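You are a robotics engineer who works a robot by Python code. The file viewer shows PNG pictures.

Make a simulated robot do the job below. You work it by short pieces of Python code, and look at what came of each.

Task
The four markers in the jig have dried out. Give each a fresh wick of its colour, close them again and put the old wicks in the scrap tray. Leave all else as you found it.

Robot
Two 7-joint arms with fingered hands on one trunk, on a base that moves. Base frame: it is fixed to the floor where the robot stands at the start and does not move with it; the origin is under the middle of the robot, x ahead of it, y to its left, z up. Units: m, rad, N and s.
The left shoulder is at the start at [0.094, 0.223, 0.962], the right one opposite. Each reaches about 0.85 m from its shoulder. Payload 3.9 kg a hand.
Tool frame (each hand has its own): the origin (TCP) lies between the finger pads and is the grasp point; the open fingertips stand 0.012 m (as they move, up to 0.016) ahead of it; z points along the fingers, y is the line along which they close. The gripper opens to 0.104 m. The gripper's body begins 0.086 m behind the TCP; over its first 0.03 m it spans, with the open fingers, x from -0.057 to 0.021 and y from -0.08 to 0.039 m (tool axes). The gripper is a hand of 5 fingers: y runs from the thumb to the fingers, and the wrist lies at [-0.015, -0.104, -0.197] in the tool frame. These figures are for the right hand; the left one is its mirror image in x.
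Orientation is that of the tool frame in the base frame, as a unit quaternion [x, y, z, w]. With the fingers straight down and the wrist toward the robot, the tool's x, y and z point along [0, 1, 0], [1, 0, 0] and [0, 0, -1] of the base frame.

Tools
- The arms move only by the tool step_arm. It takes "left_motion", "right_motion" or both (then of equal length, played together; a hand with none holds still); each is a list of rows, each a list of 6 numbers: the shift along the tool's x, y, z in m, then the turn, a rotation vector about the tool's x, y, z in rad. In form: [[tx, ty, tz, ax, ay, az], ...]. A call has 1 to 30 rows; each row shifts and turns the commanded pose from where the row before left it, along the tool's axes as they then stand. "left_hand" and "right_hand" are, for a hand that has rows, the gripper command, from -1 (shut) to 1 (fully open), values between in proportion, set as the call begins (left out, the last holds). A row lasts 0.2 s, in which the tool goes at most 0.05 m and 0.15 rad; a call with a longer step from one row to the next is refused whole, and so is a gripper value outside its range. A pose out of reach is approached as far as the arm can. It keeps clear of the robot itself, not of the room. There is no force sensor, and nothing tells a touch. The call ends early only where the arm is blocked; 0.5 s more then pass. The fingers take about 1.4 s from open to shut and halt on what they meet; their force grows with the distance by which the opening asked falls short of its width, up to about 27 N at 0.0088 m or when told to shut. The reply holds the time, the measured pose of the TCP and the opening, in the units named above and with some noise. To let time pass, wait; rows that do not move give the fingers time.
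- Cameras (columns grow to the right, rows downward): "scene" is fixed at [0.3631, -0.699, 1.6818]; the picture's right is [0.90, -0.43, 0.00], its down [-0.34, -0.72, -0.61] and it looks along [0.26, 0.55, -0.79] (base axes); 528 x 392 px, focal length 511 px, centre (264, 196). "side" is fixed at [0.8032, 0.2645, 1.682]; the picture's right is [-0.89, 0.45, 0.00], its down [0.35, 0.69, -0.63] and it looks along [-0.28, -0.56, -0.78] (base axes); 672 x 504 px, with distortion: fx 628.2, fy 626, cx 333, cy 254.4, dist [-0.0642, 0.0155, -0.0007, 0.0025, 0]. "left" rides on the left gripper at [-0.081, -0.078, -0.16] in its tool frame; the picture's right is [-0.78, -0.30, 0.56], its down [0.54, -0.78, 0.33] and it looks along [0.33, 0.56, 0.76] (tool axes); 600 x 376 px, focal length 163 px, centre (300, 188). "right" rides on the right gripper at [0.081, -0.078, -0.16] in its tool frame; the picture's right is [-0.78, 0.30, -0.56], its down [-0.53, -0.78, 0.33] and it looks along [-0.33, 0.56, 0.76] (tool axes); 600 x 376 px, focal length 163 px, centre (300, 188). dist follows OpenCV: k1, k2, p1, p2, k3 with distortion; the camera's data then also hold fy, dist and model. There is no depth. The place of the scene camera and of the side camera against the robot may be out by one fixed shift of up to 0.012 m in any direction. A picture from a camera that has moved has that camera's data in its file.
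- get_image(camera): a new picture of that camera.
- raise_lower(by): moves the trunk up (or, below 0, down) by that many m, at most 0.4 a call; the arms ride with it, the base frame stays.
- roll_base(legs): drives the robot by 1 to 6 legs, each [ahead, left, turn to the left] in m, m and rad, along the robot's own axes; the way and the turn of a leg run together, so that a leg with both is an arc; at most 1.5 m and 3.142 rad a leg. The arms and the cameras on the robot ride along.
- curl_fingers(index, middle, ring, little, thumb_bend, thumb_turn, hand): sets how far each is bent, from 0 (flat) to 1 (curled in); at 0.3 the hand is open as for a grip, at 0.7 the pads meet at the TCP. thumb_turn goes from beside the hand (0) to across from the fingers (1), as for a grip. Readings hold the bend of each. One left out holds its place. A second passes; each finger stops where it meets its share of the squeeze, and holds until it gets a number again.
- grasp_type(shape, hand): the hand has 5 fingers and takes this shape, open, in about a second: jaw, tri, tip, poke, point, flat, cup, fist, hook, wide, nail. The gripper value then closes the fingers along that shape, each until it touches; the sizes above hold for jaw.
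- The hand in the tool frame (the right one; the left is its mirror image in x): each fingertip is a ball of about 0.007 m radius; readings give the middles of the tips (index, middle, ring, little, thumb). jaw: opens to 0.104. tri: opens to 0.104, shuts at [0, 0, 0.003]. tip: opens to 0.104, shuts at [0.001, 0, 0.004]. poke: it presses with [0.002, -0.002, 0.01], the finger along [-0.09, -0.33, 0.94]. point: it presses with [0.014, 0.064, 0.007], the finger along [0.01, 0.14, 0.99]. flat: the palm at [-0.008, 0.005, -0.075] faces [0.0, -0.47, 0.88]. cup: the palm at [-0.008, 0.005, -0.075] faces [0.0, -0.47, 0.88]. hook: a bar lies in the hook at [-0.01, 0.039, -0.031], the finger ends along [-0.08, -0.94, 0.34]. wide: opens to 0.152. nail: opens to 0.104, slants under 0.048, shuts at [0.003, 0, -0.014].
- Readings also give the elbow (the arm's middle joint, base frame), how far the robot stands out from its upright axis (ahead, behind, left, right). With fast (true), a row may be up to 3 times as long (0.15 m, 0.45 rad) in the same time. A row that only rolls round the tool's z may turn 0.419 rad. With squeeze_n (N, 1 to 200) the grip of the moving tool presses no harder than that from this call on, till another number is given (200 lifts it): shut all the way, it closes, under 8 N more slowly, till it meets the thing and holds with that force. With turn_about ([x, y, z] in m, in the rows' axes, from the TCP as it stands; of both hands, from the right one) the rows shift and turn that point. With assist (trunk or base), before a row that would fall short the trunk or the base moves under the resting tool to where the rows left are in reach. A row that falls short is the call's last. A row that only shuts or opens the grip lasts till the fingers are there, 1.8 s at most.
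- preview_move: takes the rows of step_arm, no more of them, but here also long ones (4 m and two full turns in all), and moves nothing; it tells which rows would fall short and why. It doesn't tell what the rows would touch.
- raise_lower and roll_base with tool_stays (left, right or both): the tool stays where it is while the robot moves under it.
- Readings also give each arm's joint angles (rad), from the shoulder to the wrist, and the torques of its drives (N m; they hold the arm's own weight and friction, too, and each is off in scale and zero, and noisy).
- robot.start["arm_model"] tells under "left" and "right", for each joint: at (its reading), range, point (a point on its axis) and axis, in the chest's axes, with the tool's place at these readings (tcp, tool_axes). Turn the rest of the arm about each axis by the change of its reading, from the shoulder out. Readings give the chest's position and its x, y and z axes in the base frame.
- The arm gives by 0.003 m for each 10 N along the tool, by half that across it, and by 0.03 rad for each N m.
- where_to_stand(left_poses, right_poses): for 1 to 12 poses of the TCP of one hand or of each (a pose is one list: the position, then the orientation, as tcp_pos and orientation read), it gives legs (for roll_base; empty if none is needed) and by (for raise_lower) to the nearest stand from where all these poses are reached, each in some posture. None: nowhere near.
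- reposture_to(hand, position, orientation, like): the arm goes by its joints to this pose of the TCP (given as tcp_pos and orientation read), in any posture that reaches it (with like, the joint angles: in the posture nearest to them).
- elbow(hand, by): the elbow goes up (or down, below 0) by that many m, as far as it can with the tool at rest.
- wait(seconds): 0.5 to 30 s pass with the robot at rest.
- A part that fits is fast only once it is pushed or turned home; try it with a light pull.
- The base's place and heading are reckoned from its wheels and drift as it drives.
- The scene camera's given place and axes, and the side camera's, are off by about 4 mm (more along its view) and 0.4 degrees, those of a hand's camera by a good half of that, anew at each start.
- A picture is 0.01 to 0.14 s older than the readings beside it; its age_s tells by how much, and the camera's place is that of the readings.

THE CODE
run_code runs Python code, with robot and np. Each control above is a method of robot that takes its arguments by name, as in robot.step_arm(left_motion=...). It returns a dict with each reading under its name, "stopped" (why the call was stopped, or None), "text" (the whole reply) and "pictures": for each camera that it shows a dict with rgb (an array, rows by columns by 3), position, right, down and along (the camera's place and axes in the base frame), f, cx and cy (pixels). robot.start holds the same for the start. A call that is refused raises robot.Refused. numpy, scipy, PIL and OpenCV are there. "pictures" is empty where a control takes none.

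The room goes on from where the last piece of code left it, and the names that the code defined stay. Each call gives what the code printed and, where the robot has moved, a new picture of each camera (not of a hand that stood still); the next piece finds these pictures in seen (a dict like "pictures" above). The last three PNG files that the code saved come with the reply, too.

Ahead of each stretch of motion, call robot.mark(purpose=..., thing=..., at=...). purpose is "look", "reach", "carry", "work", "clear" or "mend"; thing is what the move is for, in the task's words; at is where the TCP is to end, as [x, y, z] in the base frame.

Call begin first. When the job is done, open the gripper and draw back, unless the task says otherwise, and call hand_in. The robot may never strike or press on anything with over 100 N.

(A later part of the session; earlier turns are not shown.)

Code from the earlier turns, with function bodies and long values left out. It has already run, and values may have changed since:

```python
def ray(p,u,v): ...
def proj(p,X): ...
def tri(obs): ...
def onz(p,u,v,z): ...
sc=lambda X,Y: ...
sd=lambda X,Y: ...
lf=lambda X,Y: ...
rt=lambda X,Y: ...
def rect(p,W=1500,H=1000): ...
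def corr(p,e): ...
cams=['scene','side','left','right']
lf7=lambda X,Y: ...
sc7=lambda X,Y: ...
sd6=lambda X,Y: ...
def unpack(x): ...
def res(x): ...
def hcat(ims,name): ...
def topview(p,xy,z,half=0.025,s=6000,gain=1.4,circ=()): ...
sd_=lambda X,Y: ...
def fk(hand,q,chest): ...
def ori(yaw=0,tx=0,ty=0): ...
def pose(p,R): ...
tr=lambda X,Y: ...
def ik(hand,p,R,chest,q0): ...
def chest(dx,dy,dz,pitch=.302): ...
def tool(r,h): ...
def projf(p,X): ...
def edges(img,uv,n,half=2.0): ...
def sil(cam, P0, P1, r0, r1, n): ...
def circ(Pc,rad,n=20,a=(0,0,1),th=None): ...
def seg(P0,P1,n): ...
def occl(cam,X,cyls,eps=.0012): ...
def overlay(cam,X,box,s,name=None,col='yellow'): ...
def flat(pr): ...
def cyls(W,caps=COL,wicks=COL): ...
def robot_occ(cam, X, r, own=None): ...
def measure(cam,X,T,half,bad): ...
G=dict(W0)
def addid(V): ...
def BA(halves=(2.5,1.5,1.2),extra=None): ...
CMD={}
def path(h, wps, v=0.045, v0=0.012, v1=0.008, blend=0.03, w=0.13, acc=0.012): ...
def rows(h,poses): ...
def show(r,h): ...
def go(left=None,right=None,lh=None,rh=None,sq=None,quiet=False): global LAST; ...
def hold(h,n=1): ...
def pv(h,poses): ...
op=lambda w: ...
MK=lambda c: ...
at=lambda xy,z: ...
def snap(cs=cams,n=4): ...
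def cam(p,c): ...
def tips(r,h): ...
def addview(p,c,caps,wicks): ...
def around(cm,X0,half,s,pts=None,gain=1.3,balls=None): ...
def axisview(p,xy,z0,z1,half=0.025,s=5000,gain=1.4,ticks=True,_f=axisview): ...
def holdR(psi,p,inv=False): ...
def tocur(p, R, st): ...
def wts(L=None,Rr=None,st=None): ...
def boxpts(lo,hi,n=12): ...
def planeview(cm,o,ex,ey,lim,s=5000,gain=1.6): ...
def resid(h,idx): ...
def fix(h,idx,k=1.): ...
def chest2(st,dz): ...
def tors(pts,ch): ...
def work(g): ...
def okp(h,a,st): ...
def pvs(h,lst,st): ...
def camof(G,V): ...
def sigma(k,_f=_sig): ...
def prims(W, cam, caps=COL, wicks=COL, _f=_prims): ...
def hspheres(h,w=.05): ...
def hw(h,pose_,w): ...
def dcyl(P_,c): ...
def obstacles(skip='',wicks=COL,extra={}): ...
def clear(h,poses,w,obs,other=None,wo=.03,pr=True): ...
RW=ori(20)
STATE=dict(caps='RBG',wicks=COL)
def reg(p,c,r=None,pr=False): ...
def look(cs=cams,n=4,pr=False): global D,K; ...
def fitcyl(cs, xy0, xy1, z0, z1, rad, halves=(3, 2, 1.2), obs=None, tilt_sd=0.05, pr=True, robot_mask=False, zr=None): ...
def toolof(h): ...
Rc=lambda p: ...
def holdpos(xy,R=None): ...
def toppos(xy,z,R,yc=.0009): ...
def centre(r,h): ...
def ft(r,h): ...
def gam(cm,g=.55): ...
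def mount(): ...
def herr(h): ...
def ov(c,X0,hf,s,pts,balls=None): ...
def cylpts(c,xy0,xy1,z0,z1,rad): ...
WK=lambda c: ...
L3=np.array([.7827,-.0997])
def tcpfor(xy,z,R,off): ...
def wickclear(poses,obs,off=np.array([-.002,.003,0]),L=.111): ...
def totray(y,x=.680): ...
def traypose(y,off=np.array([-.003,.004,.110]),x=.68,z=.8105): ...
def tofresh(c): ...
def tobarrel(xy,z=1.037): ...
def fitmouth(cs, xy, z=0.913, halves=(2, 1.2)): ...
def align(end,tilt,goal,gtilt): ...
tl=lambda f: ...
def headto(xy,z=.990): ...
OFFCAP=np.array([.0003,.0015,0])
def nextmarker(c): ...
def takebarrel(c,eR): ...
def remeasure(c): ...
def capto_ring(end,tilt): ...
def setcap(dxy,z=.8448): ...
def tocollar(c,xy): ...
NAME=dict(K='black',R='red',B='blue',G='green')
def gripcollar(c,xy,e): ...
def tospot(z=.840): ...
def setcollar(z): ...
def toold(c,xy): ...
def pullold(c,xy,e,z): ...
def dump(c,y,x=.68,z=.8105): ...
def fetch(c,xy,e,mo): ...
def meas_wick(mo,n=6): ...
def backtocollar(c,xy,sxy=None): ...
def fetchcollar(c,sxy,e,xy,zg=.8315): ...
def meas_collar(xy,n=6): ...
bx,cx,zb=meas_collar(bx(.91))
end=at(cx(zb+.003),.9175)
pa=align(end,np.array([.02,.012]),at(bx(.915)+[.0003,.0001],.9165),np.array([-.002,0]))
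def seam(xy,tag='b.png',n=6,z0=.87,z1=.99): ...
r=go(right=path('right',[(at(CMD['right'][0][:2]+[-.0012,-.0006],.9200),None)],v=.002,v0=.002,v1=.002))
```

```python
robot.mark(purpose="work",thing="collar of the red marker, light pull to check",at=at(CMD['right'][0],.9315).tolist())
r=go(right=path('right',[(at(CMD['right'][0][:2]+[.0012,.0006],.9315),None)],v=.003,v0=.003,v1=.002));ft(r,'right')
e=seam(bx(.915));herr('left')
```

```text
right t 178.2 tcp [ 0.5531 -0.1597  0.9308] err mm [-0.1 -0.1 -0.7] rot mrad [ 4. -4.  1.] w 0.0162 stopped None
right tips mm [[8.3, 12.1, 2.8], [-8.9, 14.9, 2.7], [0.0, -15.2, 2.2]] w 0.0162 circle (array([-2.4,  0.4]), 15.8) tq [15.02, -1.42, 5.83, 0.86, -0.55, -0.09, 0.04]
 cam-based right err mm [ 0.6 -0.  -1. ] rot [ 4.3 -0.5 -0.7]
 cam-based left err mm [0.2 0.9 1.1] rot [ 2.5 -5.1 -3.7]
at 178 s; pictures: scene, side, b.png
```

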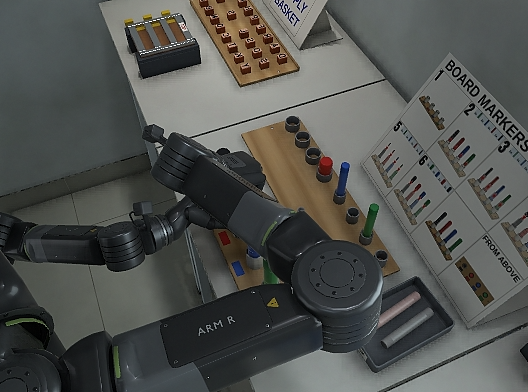

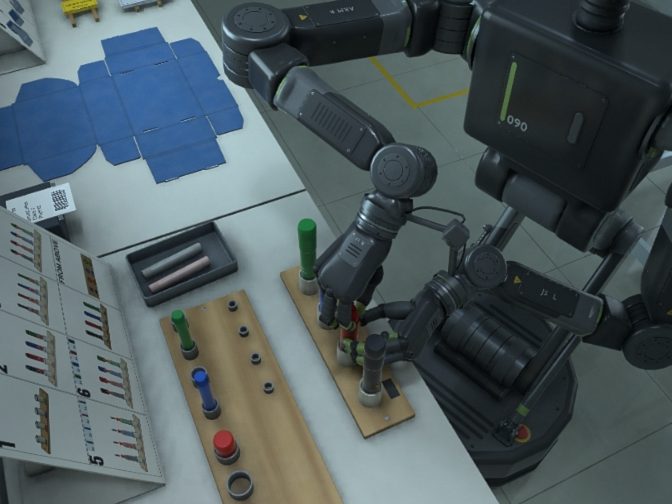

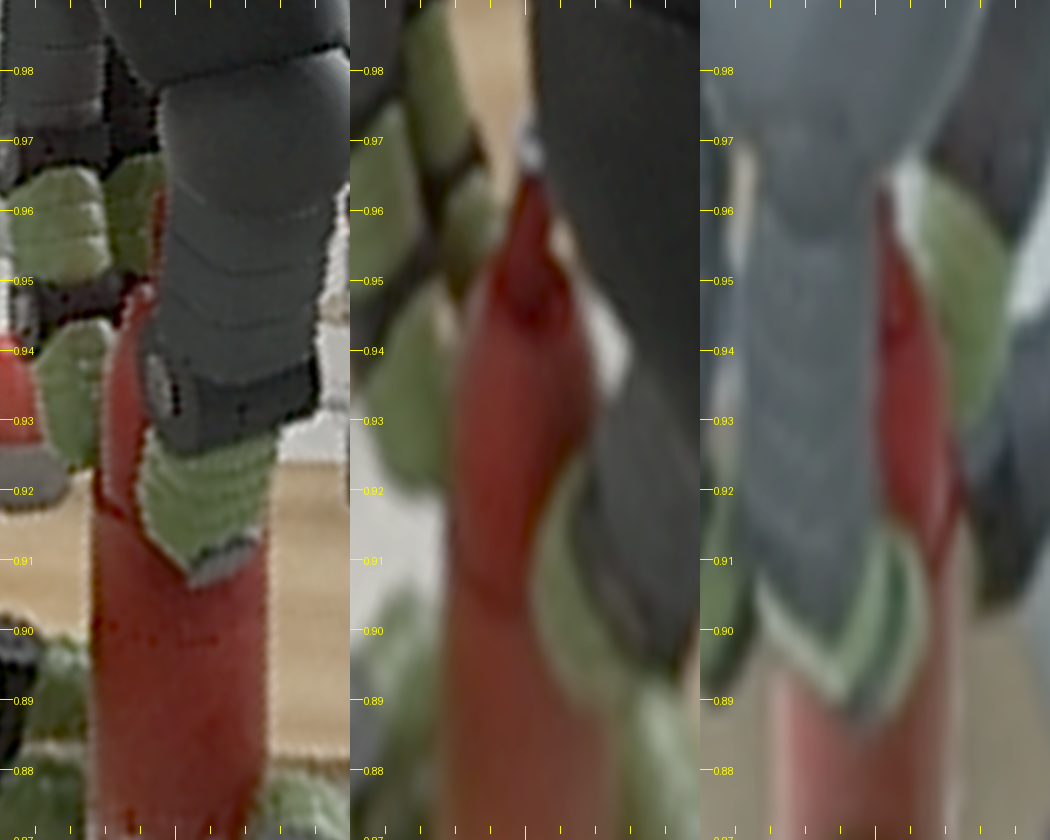

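```python
r=go(right=path('right',[(at(CMD['right'][0],.9342),None)],v=.002,v0=.002,v1=.002));ft(r,'right')
e=seam(bx(.915));herr('left')
```

```text
right t 179.2 tcp [ 0.5547 -0.1606  0.9333] err mm [ 1.5 -1.  -0.9] rot mrad [ 3.  2. -4.] w 0.0154 stopped None
right tips mm [[9.0, 11.5, 2.5], [-7.5, 15.6, 3.2], [-0.2, -14.4, 2.0]] w 0.0154 circle (array([-2.4,  1. ]), 15.5) tq [16.98, -1.57, 7.13, 0.72, -1.33, -0.11, 0.1]
 cam-based right err mm [ 1.2  0.2 -1.9] rot [ 3.9  1.8 -1. ]
 cam-based left err mm [0.6 1.  1.9] rot [ 2.3 -6.2 -3.2]
at 179 s; pictures: scene, side, b.png
```

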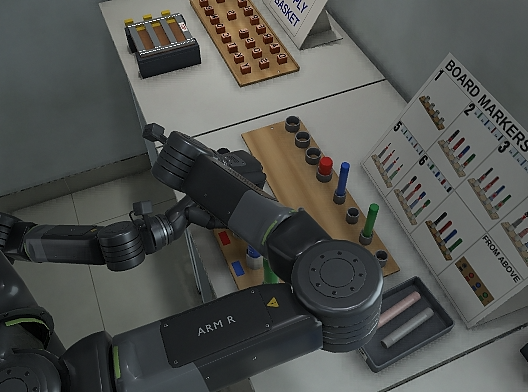

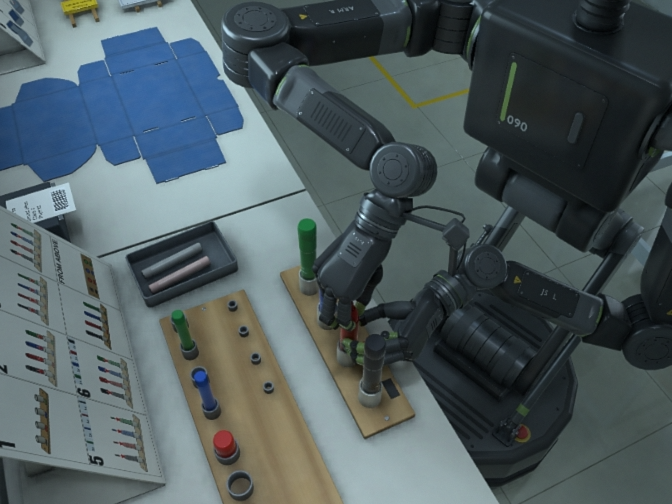

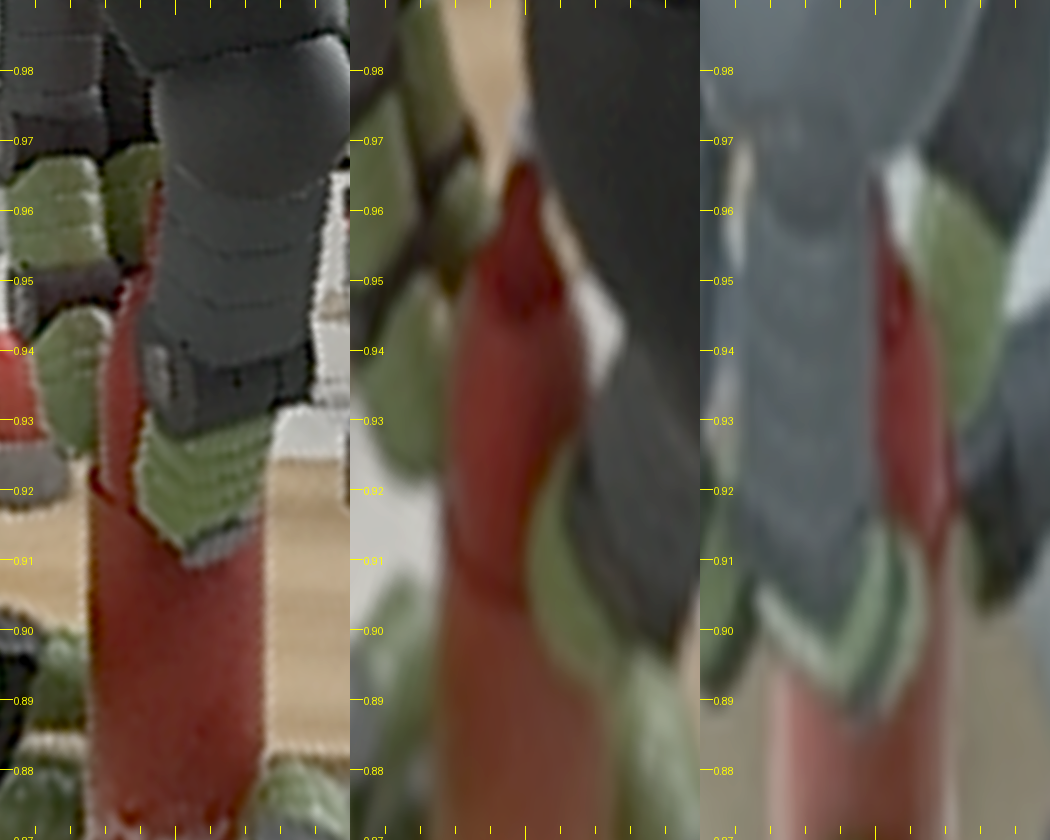

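```python
def backtocap(c,xy):
    robot.mark(purpose="clear",thing="collar of the %s marker"%NAME[c],at=at(CMD['right'][0],1.0).tolist())
    r=go(right=hold('right'),rh=op(.044))
    p0=CMD['right'][0];pt=tcpfor(L3,.880,RW,OFFCAP)
    pl=path('right',[(at(p0,1.005),RW),(np.array([.68,.5*(p0[1]+pt[1]),1.0]),RW),(at(pt,.94),RW),(pt,RW)],blend=.03,v0=.008)
    clear('right',pl,.044,obstacles(c,wicks=STATE['wicks'],extra=dict(old=(*xy,.8,.965,.006))))
    robot.mark(purpose="reach",thing="cap of the %s marker"%NAME[c],at=at(pt,.8455).tolist())
    r=go(right=pl)
    look(n=6);e=herr('right')
    cx=fitcyl(['right','side','scene'],L3,L3,.838,.856,.0137,tilt_sd=.02,robot_mask=True)
    hcat([axisview(gam(K[k]),L3,.79,.89,half=.025,s=7000,gain=1.1) for k in('side','right','scene')],'a.png')
    hcat([axisview(gam(K[k]),xy,.87,.98,half=.025,s=7000,gain=1.1) for k in('left','side')],'b.png')
    return cx,e
xyR=bx(.915)
cx,eR=backtocap('R',xyR)
```

```text
right t 180.9 tcp [ 0.5535 -0.1593  0.9337] err mm [ 0.3  0.3 -0.5] rot mrad [ 4.  3. -4.] w 0.0452 stopped None
right 11 rows; clearance mm [('old', 14, 0), ('wickB', 20, 10), ('markerB', 21, 0), ('markerK', 38, 0)]
right t 183.7 tcp [ 0.7831 -0.1012  0.8795] err mm [ 1.7 -0.7 -0.5] rot mrad [ 1.  2. -1.] w 0.0452 stopped None
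 cam-based right err mm [ 1.7 -0.5 -1.7] rot [2.7 0.5 2.1]
axis z0.838 [ 0.783  -0.1011] z0.856 [ 0.783 -0.101] r 0.0137 tilt mrad [0. 4.] sd [0.4 0.5 0.4 0.5] {'right': (12, 0.08), 'side': (12, 0.03), 'scene': (0, None)}
at 184 s; pictures: scene, right, side, a.png, b.png
```

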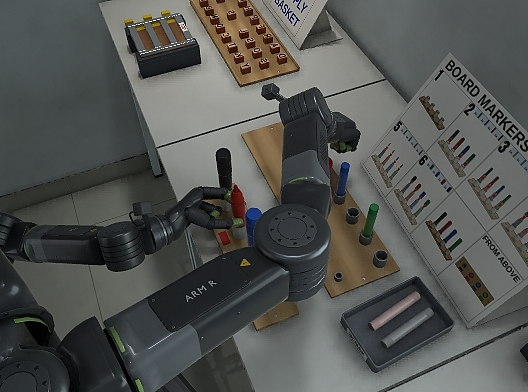

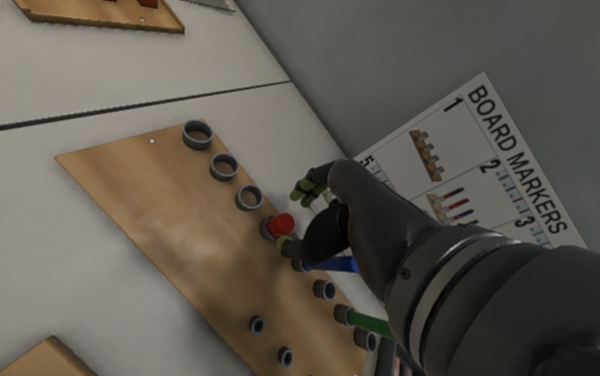

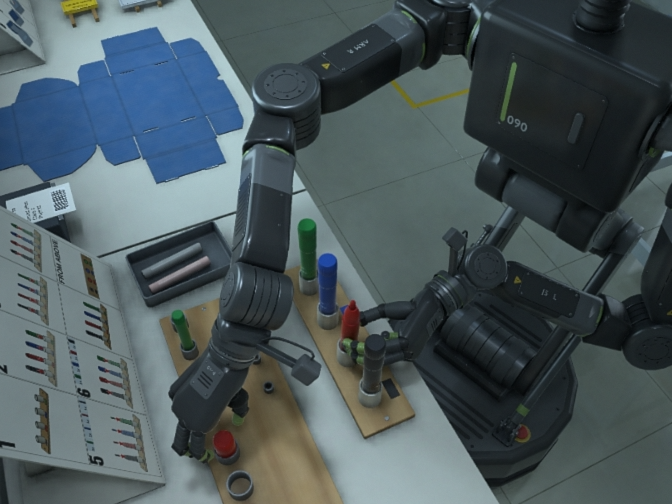

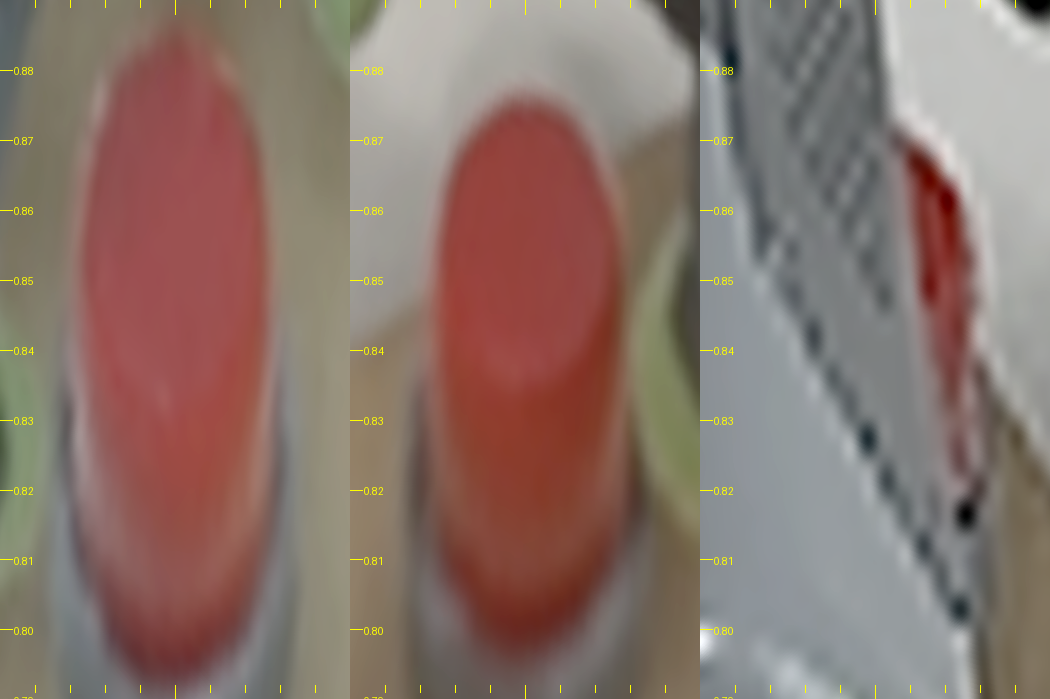

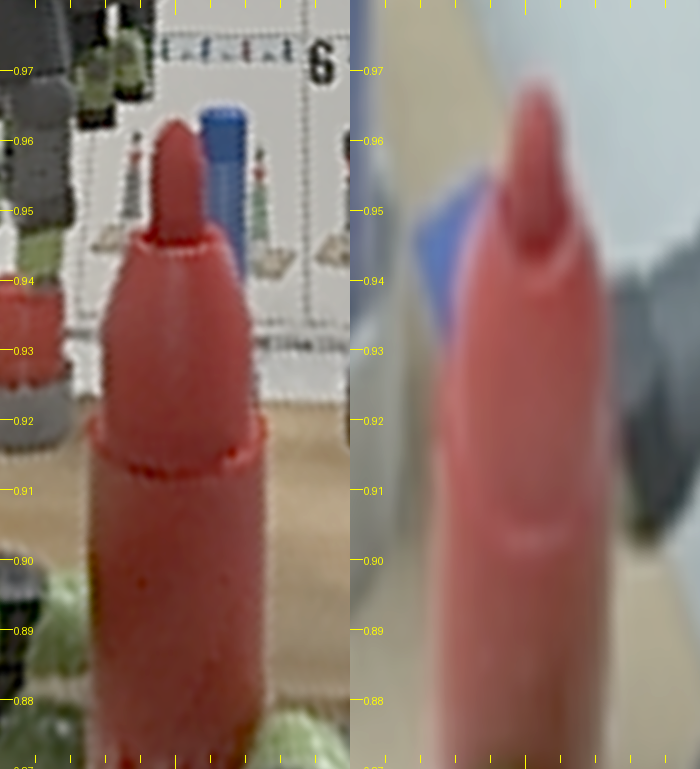

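```python
def meas_cap(xy,n=6):
    look(['left','right','side'],n=n);e=herr('right');zt=toolof('right')[0][2];zb=zt-.0415
    bx=fitcyl(['left','right','side'],xy,xy,.885,.915,.0123,tilt_sd=.015)
    cx=fitcyl(['left','right','side'],xy,xy,zb+.002,zb+.042,.0137,tilt_sd=.03,zr={'left':(zb+.002,zb+.018),'side':(zb+.004,zb+.04),'right':(zb+.008,zb+.04)})
    print('bottom z~%.4f off mm'%zb,np.round((cx(zb+.003)-bx(.925))*1e3,1),'tool says',toolof('right')[0]+toolof('right')[1]@(OFFCAP+[0,0,.0415]))
    hcat([axisview(gam(K[k]),bx(.92),.89,1.04,half=.025,s=6000,gain=1.1) for k in('left','right','side')],'b.png')
    return bx,cx,zb
def fetchcap(c,cxy,e,xy,zg=.8465):
    r=go(right=path('right',[(tcpfor(cxy,zg,RW,OFFCAP)-e*[1,1,0],RW)],v=.016))
    r=go(right=hold('right'),rh=op(.0175));ft(r,'right')
    p0=CMD['right'][0];pt=tcpfor(xy,1.013,RW,OFFCAP)-np.array([.0008,0,0])
    pl=path('right',[(at(p0,.94),RW),(np.array([.70,.5*(p0[1]+pt[1]),1.035]),RW),(at(pt,1.035),RW),(pt,RW)],blend=.03,v0=.005,acc=.008)
    OB=obstacles(c,wicks=STATE['wicks'],extra=dict(old=(*xy,.8,.965,.004)))
    clear('right',pl,.025,OB);wickclear(pl,OB,off=OFFCAP,L=.042)
    robot.mark(purpose="carry",thing="cap of the %s marker"%NAME[c],at=at(pt,.96).tolist())
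    r=go(right=pl);ft(r,'right')
    return meas_cap(xy)
bx,cx,zb=fetchcap('R',cx(.85),eR,xyR)
```

```text
right t 184.7 tcp [ 0.7822 -0.1014  0.8461] err mm [ 2.2 -0.1 -0.4] rot mrad [3. 0. 2.] w 0.0452 stopped None
right t 186.1 tcp [ 0.7809 -0.1014  0.8463] err mm [ 0.9 -0.1 -0.2] rot mrad [ 3.  0. -1.] w 0.0195 stopped None
right tips mm [[8.8, 15.5, 4.5], [-9.0, 17.0, 4.7], [0.3, -17.7, 3.8]] w 0.0195 circle (array([-1.4,  0.4]), 18.2) tq [20.77, -1.03, 4.86, 0.62, -0.75, -0.44, -0.01]
right 13 rows; clearance mm [('wickB', 15, 0), ('table', 36, 0), ('old', 39, 12), ('markerK', 55, 12)]
  wick clearance [('old', 4, 12), ('wickB', 49, 4), ('markerB', 53, 12)]
right t 189.2 tcp [ 0.5533 -0.1603  1.0143] err mm [-0.7 -0.8  1.3] rot mrad [ 3.  0. -1.] w 0.0209 stopped None
right tips mm [[9.4, 14.9, 3.4], [-9.0, 17.0, 4.7], [-0.5, -19.4, 2.9]] w 0.0209 circle (array([-1.7, -0.5]), 19.0) tq [14.95, -0.27, 6.0, -0.35, -1.07, -0.16, -0.04]
 cam-based right err mm [ 0.5 -0.3 -1.1] rot [ 1.9 -1.1  0.6]
axis z0.885 [ 0.5572 -0.1595] z0.915 [ 0.5569 -0.1595] r 0.0126 tilt mrad [-10.  -2.] sd [0.3 0.2 0.3 0.2] {'left': (24, 0.13), 'right': (20, 0.25), 'side': (21, 0.12)}
axis z0.972 [ 0.5558 -0.1593] z1.012 [ 0.5556 -0.1593] r 0.0138 tilt mrad [-7.  1.] sd [0.3 0.1 0.4 0.3] {'left': (24, 0.04), 'right': (14, 0.14), 'side': (16, 0.08)}
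bottom z~0.9704 off mm [-0.9  0.2] tool says [ 0.5558 -0.1589  0.9704]
at 189 s; pictures: scene, right, side, b.png
```

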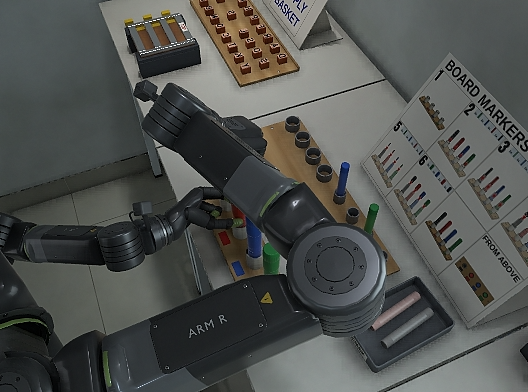

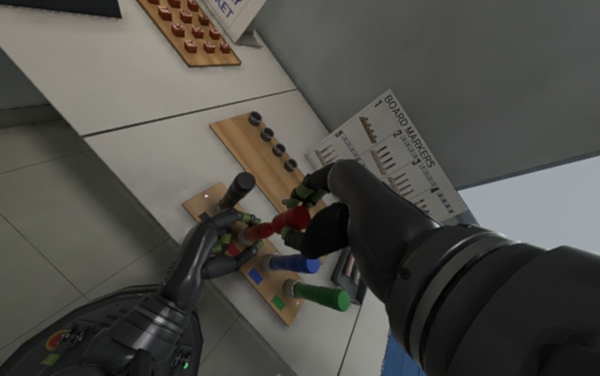

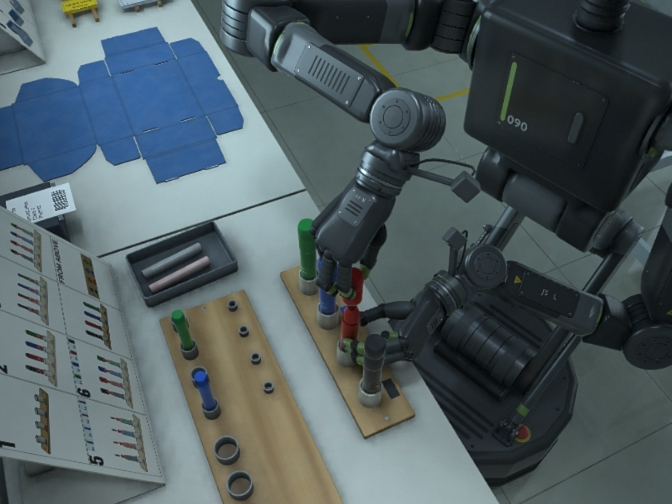

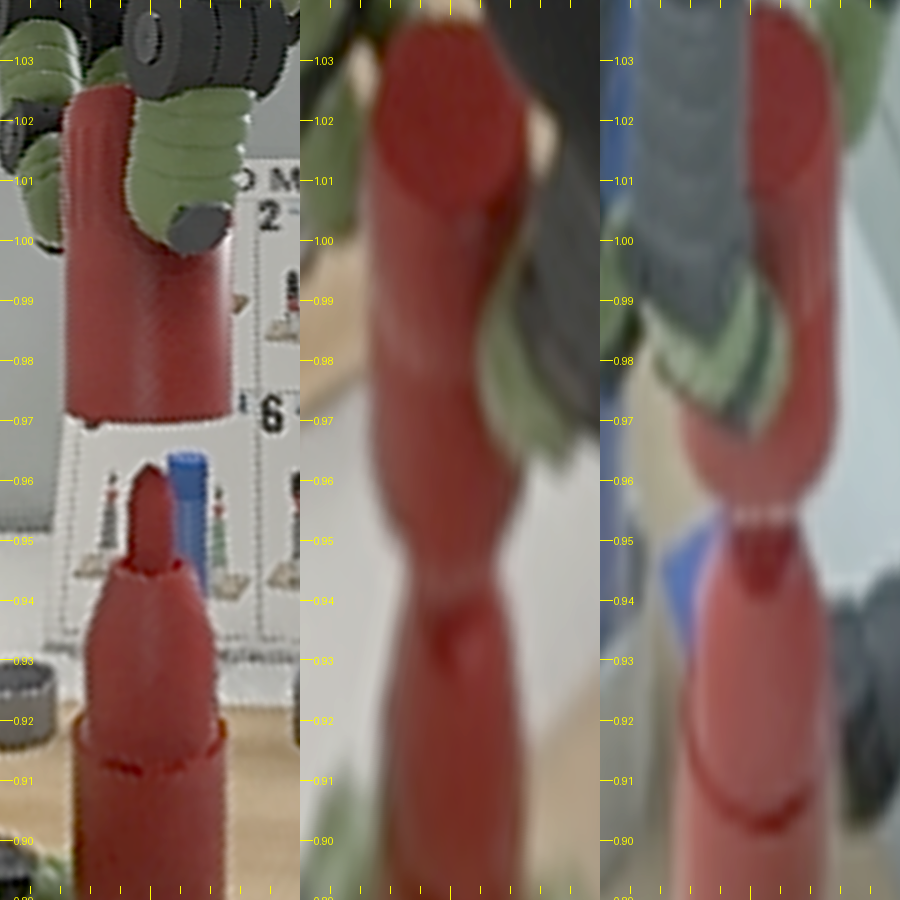

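```python
p0=CMD['right'][0]+np.array([.0002,-.0003,0])
robot.mark(purpose="work",thing="cap of the red marker, pressed home",at=at(p0,.955).tolist())
r=go(right=path('right',[(at(p0,.9615),None)],v=.012,v0=.005,v1=.002,acc=.003));ft(r,'right')
xyR=bx(.92)
e=seam(xyR,z0=.88,z1=1.0);herr('left')
```

```text
right t 191.1 tcp [ 0.5531 -0.1601  0.9629] err mm [-1.1 -0.3  1.4] rot mrad [ 3.  0. -1.] w 0.02 stopped None
right tips mm [[9.4, 14.9, 3.4], [-9.0, 17.0, 4.7], [0.6, -18.6, 2.6]] w 0.02 circle (array([-1.6, -0.1]), 18.6) tq [15.46, -0.63, 5.71, 0.34, -1.07, 0.03, -0.01]
 cam-based right err mm [ 0.5 -0.3 -0.2] rot [ 3.5 -1.1  0.7]
 cam-based left err mm [ 0.5  0.7 -0.9] rot [ 2.2 -4.3 -2.6]
at 191 s; pictures: scene, right, side, b.png
```

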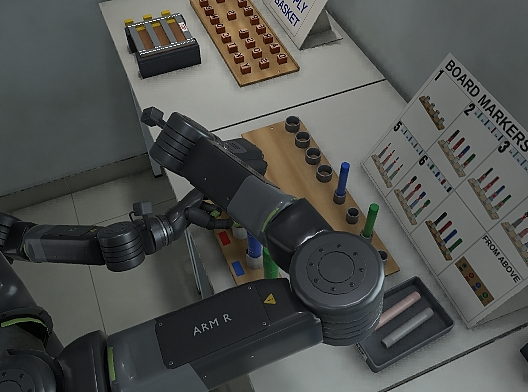

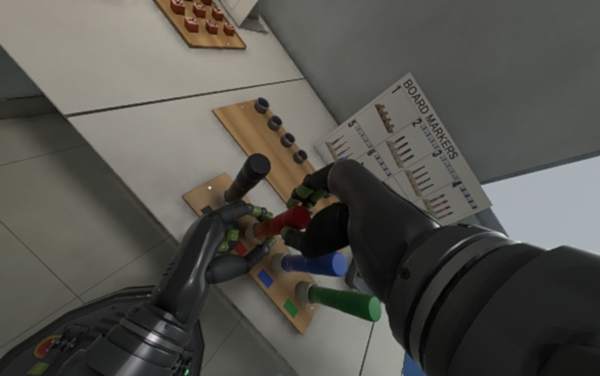

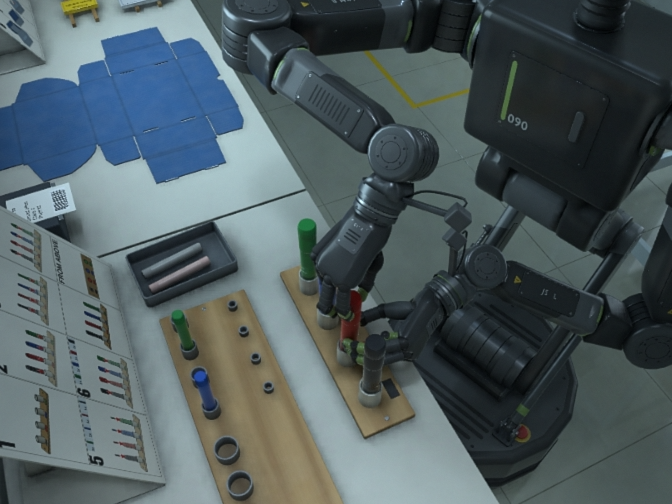

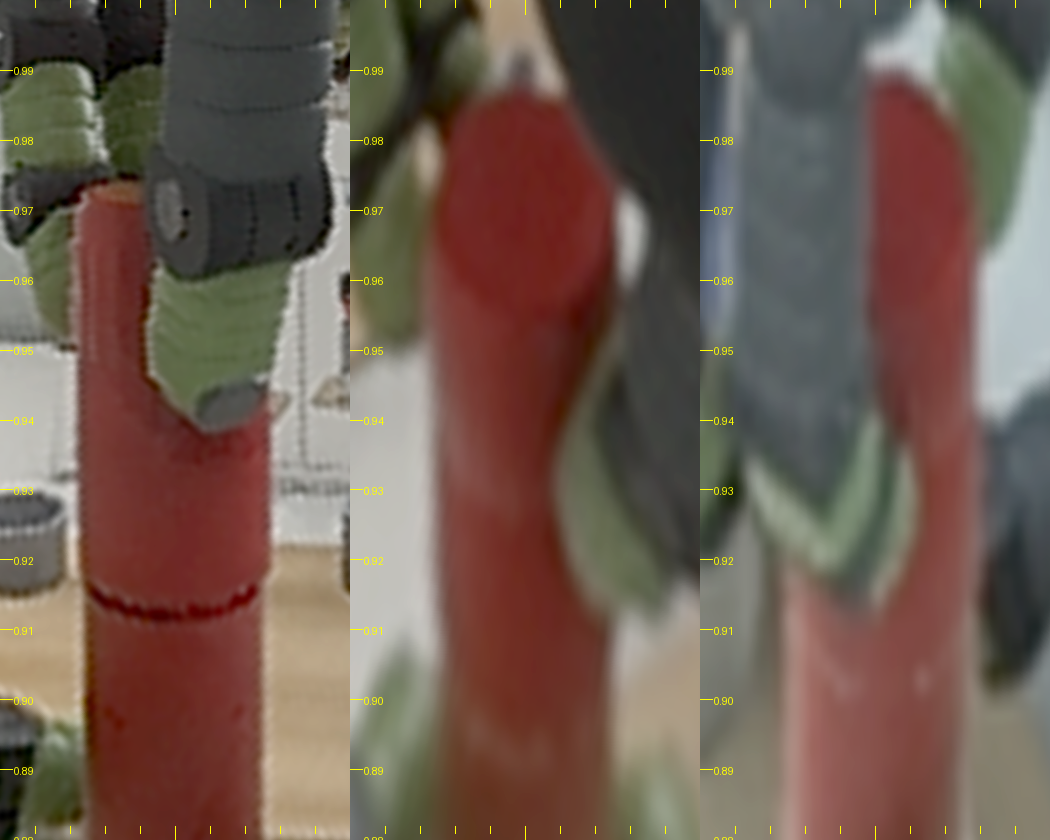

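```python
r=go(right=hold('right'),rh=op(.0143));ft(r,'right')
r=go(right=path('right',[(at(CMD['right'][0][:2]+[-.0008,-.0004],.9535),None)],v=.002,v0=.002,v1=.002));ft(r,'right')
e=seam(xyR,z0=.88,z1=1.0)
```

```text
right t 191.7 tcp [ 0.5531 -0.1601  0.9629] err mm [-1.1 -0.3  1.4] rot mrad [ 3.  0. -1.] w 0.0194 stopped None
right tips mm [[9.4, 14.9, 3.4], [-8.8, 15.6, 3.3], [-0.2, -18.8, 2.5]] w 0.0194 circle (array([-0.3, -0.6]), 18.2) tq [15.2, -0.54, 5.93, 0.22, -1.13, 0.01, -0.02]
right t 193.2 tcp [ 0.554  -0.1597  0.9588] err mm [0.6 0.5 5.3] rot mrad [ 7. -5. -1.] w 0.0195 stopped None
right tips mm [[8.9, 14.1, 4.4], [-10.2, 16.4, 3.3], [-0.2, -18.8, 2.5]] w 0.0195 circle (array([-2.5, -0.4]), 18.5) tq [11.33, -0.62, 3.14, 0.47, 0.1, -0.06, -0.13]
 cam-based right err mm [1.  0.6 5.2] rot [ 9.4 -3.9 -0.6]
at 193 s; pictures: scene, right, side, b.png
```

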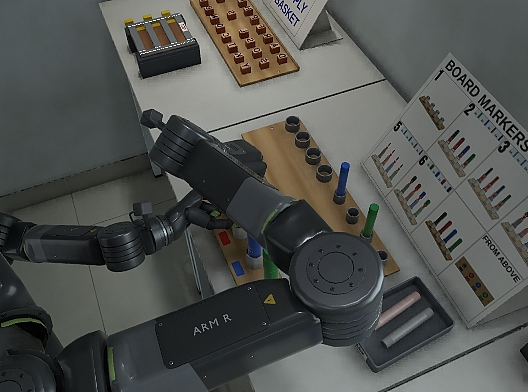

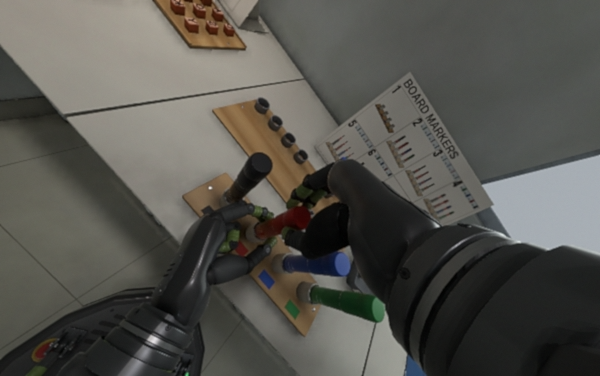

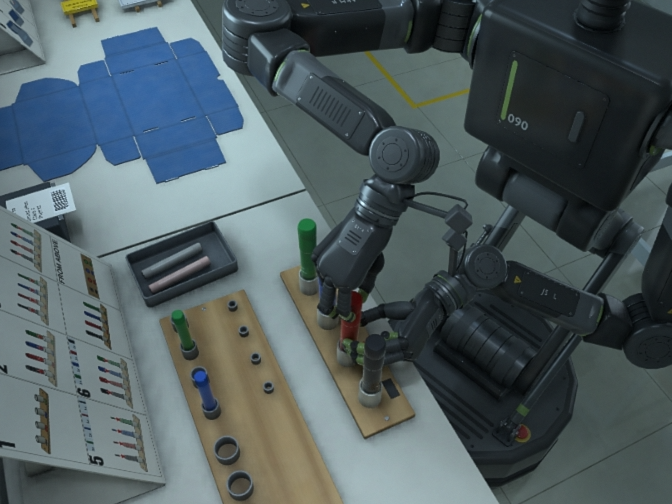

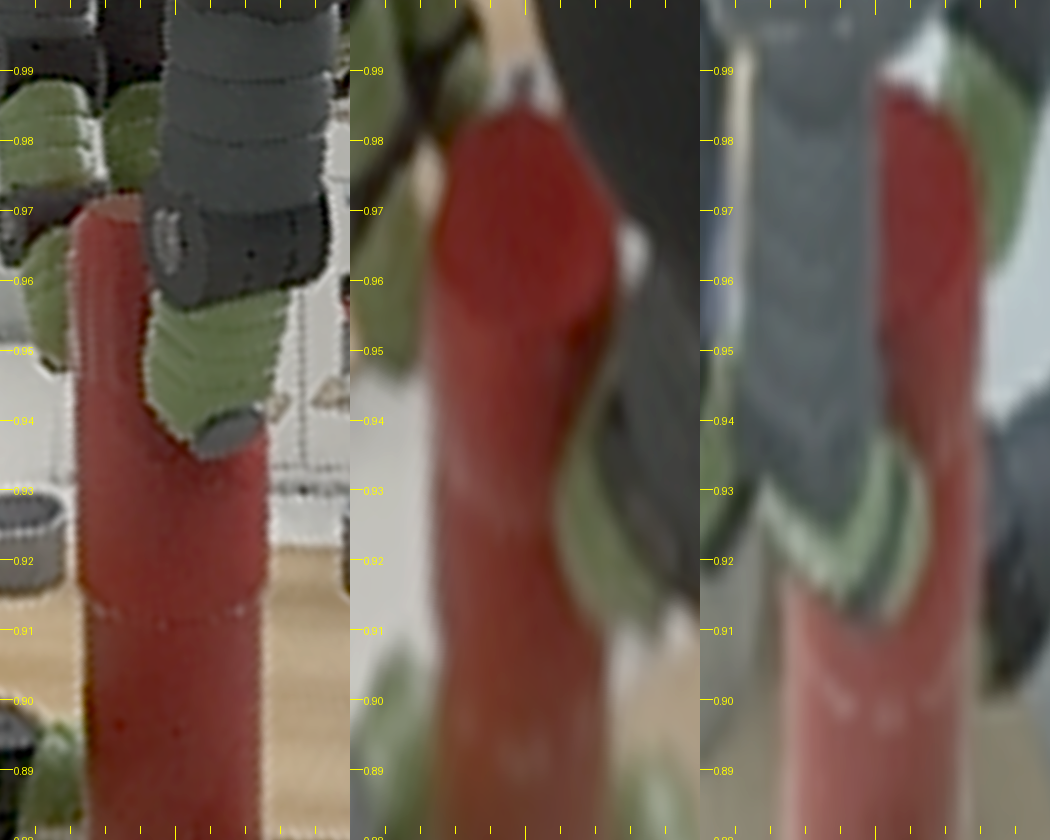

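```python
robot.mark(purpose="work",thing="cap of the red marker, light pull to check",at=at(CMD['right'][0],.9618).tolist())
r=go(right=path('right',[(at(CMD['right'][0][:2]+[.0008,.0004],.9618),None)],v=.003,v0=.003,v1=.0015));ft(r,'right')
e=seam(xyR,z0=.88,z1=1.0);herr('left')
```

```text
right t 194.4 tcp [ 0.5545 -0.1603  0.9625] err mm [ 0.3 -0.5  0.7] rot mrad [ 2. -1.  2.] w 0.0181 stopped None
right tips mm [[8.8, 15.1, 3.9], [-10.4, 15.1, 3.7], [0.5, -19.4, 3.0]] w 0.0181 circle (array([-0.8, -0.8]), 18.6) tq [15.99, 0.19, 6.35, 0.17, -1.26, 0.04, 0.04]
 cam-based right err mm [ 0.8  0.2 -0.9] rot [ 2.4 -0.1 -0. ]
 cam-based left err mm [ 0.5  0.6 -0.1] rot [ 2.3 -6.  -3.2]
at 194 s; pictures: scene, side, b.png
```

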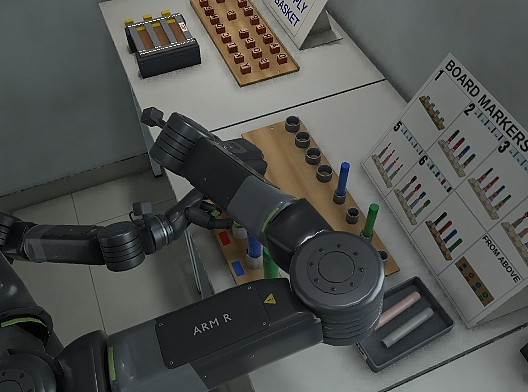

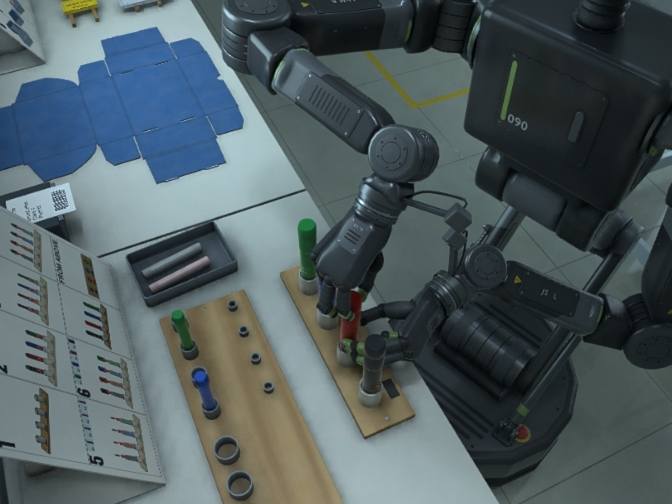

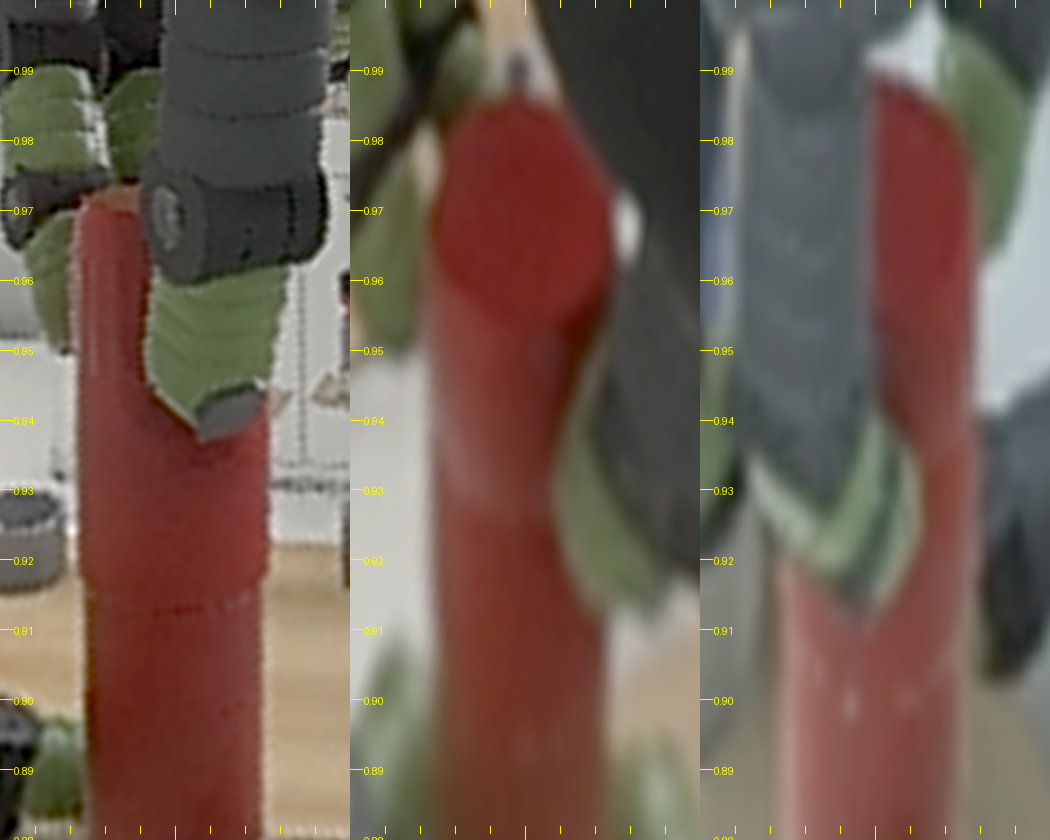

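```python
HOLD0=np.array([-.0034,-.0007,.8769])
robot.mark(purpose="clear",thing="red marker",at=at(CMD['right'][0],1.0).tolist())
r=go(left=hold('left'),right=hold('right'),lh=op(.038),rh=op(.044))
a,b=nextmarker('B')
robot.mark(purpose="reach",thing="blue marker: barrel with the left hand, cap with the right",at=tcpfor(MK('B'),.96,RW,OFFCAP).tolist())
r=go(left=a,right=b)
look(n=6);eR=herr('right');eL=herr('left')
axR=fitcyl(cams,MK('R'),MK('R'),.85,.965,.013,robot_mask=True,zr={k:(.925,.965) for k in cams},tilt_sd=.01)
axB=fitcyl(cams,MK('B'),MK('B'),.92,.965,.0137,robot_mask=True,tilt_sd=.01)
hcat([axisview(gam(K['left']),MK(c),.83,.99,half=.025,s=5000,gain=1.2) for c in 'KRBG'],'b.png')
```

```text
left t 196.1 tcp [ 0.5532 -0.16    0.8772] err mm [-0.5 -0.3  0.3] rot mrad [ 1. -3. -1.] w 0.0386 stopped None
right t 196.1 tcp [ 0.5543 -0.1609  0.9631] err mm [ 0.1 -1.1  1.3] rot mrad [ 2. -1.  2.] w 0.0439 stopped None
left 7 rows; clearance mm [('markerR', 3, 0), ('markerK', 11, 0), ('markerB', 11, 6), ('sleeveR', 16, 0)]
right 7 rows; clearance mm [('markerR', 5, 0), ('markerB', 16, 6), ('markerK', 40, 0), ('markerG', 50, 6)]
left t 198.9 tcp [ 0.5308 -0.2202  0.8756] err mm [ 0.7  2.3 -1.3] rot mrad [ 1. -3. -1.] w 0.0392 stopped None
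right t 198.9 tcp [ 0.5558 -0.2359  0.9924] err mm [ 1.  -0.8  0.4] rot mrad [ 2. -1.  2.] w 0.0439 stopped None
 cam-based right err mm [ 0.3  0.3 -0.5] rot [ 1.4 -1.5 -0.5]
 cam-based left err mm [-0.3  2.3  0.2] rot [ 1.6 -5.4 -3.6]
axis z0.850 [ 0.5594 -0.159 ] z0.965 [ 0.559  -0.1586] r 0.0137 tilt mrad [-4.  3.] sd [0.9 0.7 0.3 0.2] {'scene': (0, None), 'side': (24, 0.36), 'left': (24, 0.17), 'right': (24, 0.14)}
axis z0.920 [ 0.5555 -0.2336] z0.965 [ 0.5556 -0.2334] r 0.0137 tilt mrad [1. 6.] sd [0.3 0.2 0.3 0.2] {'scene': (0, None), 'side': (15, 0.04), 'left': (23, 0.48), 'right': (19, 0.14)}
at 199 s; pictures: scene, right, left, side, b.png
```

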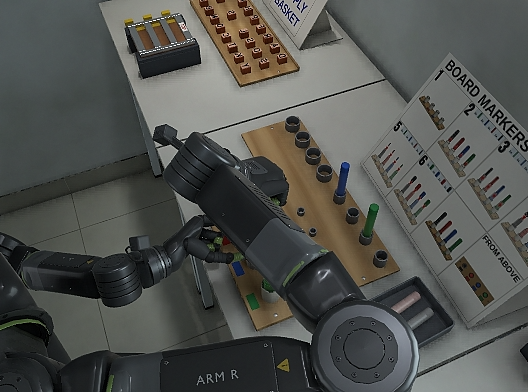

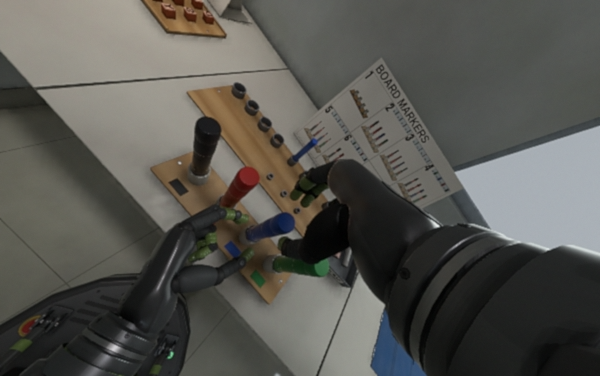

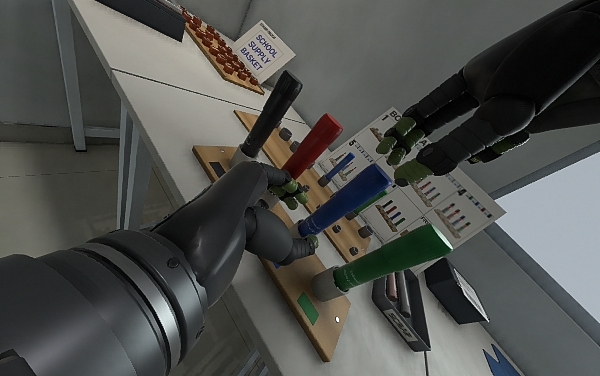

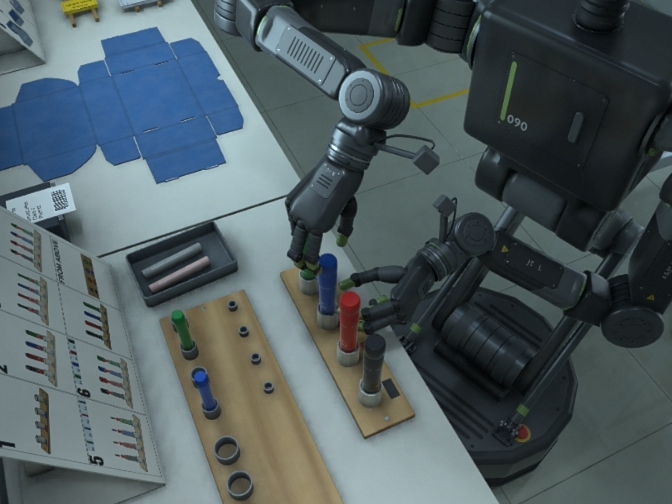

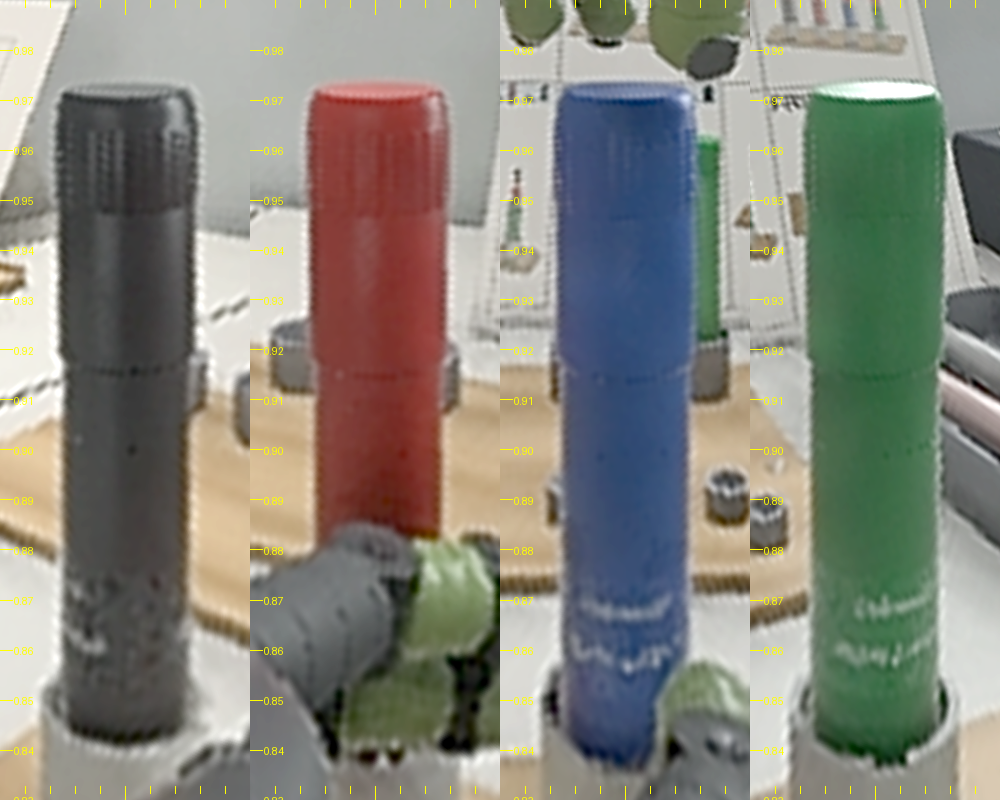

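```python
G['mxR'],G['myR']=.559,-.1586;STATE['caps']='KRBG'
HOLD0=np.array([-.0034,-.0011,.8769])
ax,eR=takebarrel('B',eR);herr('left')
```

```text
left t 199.9 tcp [ 0.5509 -0.2368  0.8768] err mm [-1.2 -2.2 -0.1] rot mrad [ 1. -5.  4.] w 0.0387 stopped None
right t 199.9 tcp [ 0.5547 -0.237   0.9594] err mm [ 0.8 -2.4 -0.6] rot mrad [3. 0. 2.] w 0.0439 stopped None
left t 201.3 tcp [ 0.552  -0.2345  0.8773] err mm [-0.1  0.1  0.4] rot mrad [ 2. -5. -3.] w 0.0214 stopped None
left tips mm [[-8.6, 16.7, 3.9], [8.6, 17.8, 2.8], [0.3, -17.1, 2.9]] w 0.0214 circle  tq [3.27, -5.7, 1.36, 5.01, -1.06, 0.37, -0.01]
 cam-based right err mm [ 1.3 -1.1 -0.5] rot [ 4.5 -0.8  0.8]
axis z0.888 [ 0.555  -0.2318] z0.912 [ 0.5546 -0.2315] r 0.0127 tilt mrad [-14.  10.] sd [0.3 0.2 0.3 0.2] {'left': (24, 0.13), 'right': (19, 0.07), 'side': (24, 0.46)}
axis z0.920 [ 0.5536 -0.231 ] z0.960 [ 0.5539 -0.2307] r 0.0137 tilt mrad [6. 6.] sd [0.3 0.1 0.3 0.2] {'left': (24, 0.05), 'right': (24, 0.14), 'side': (22, 0.55)}
cap - aim mm [-2.6  4.2]
 cam-based left err mm [0.2 1.6 0.9] rot [ 1.3 -6.6 -2.9]
at 201 s; pictures: scene, right, left, side, b.png
```

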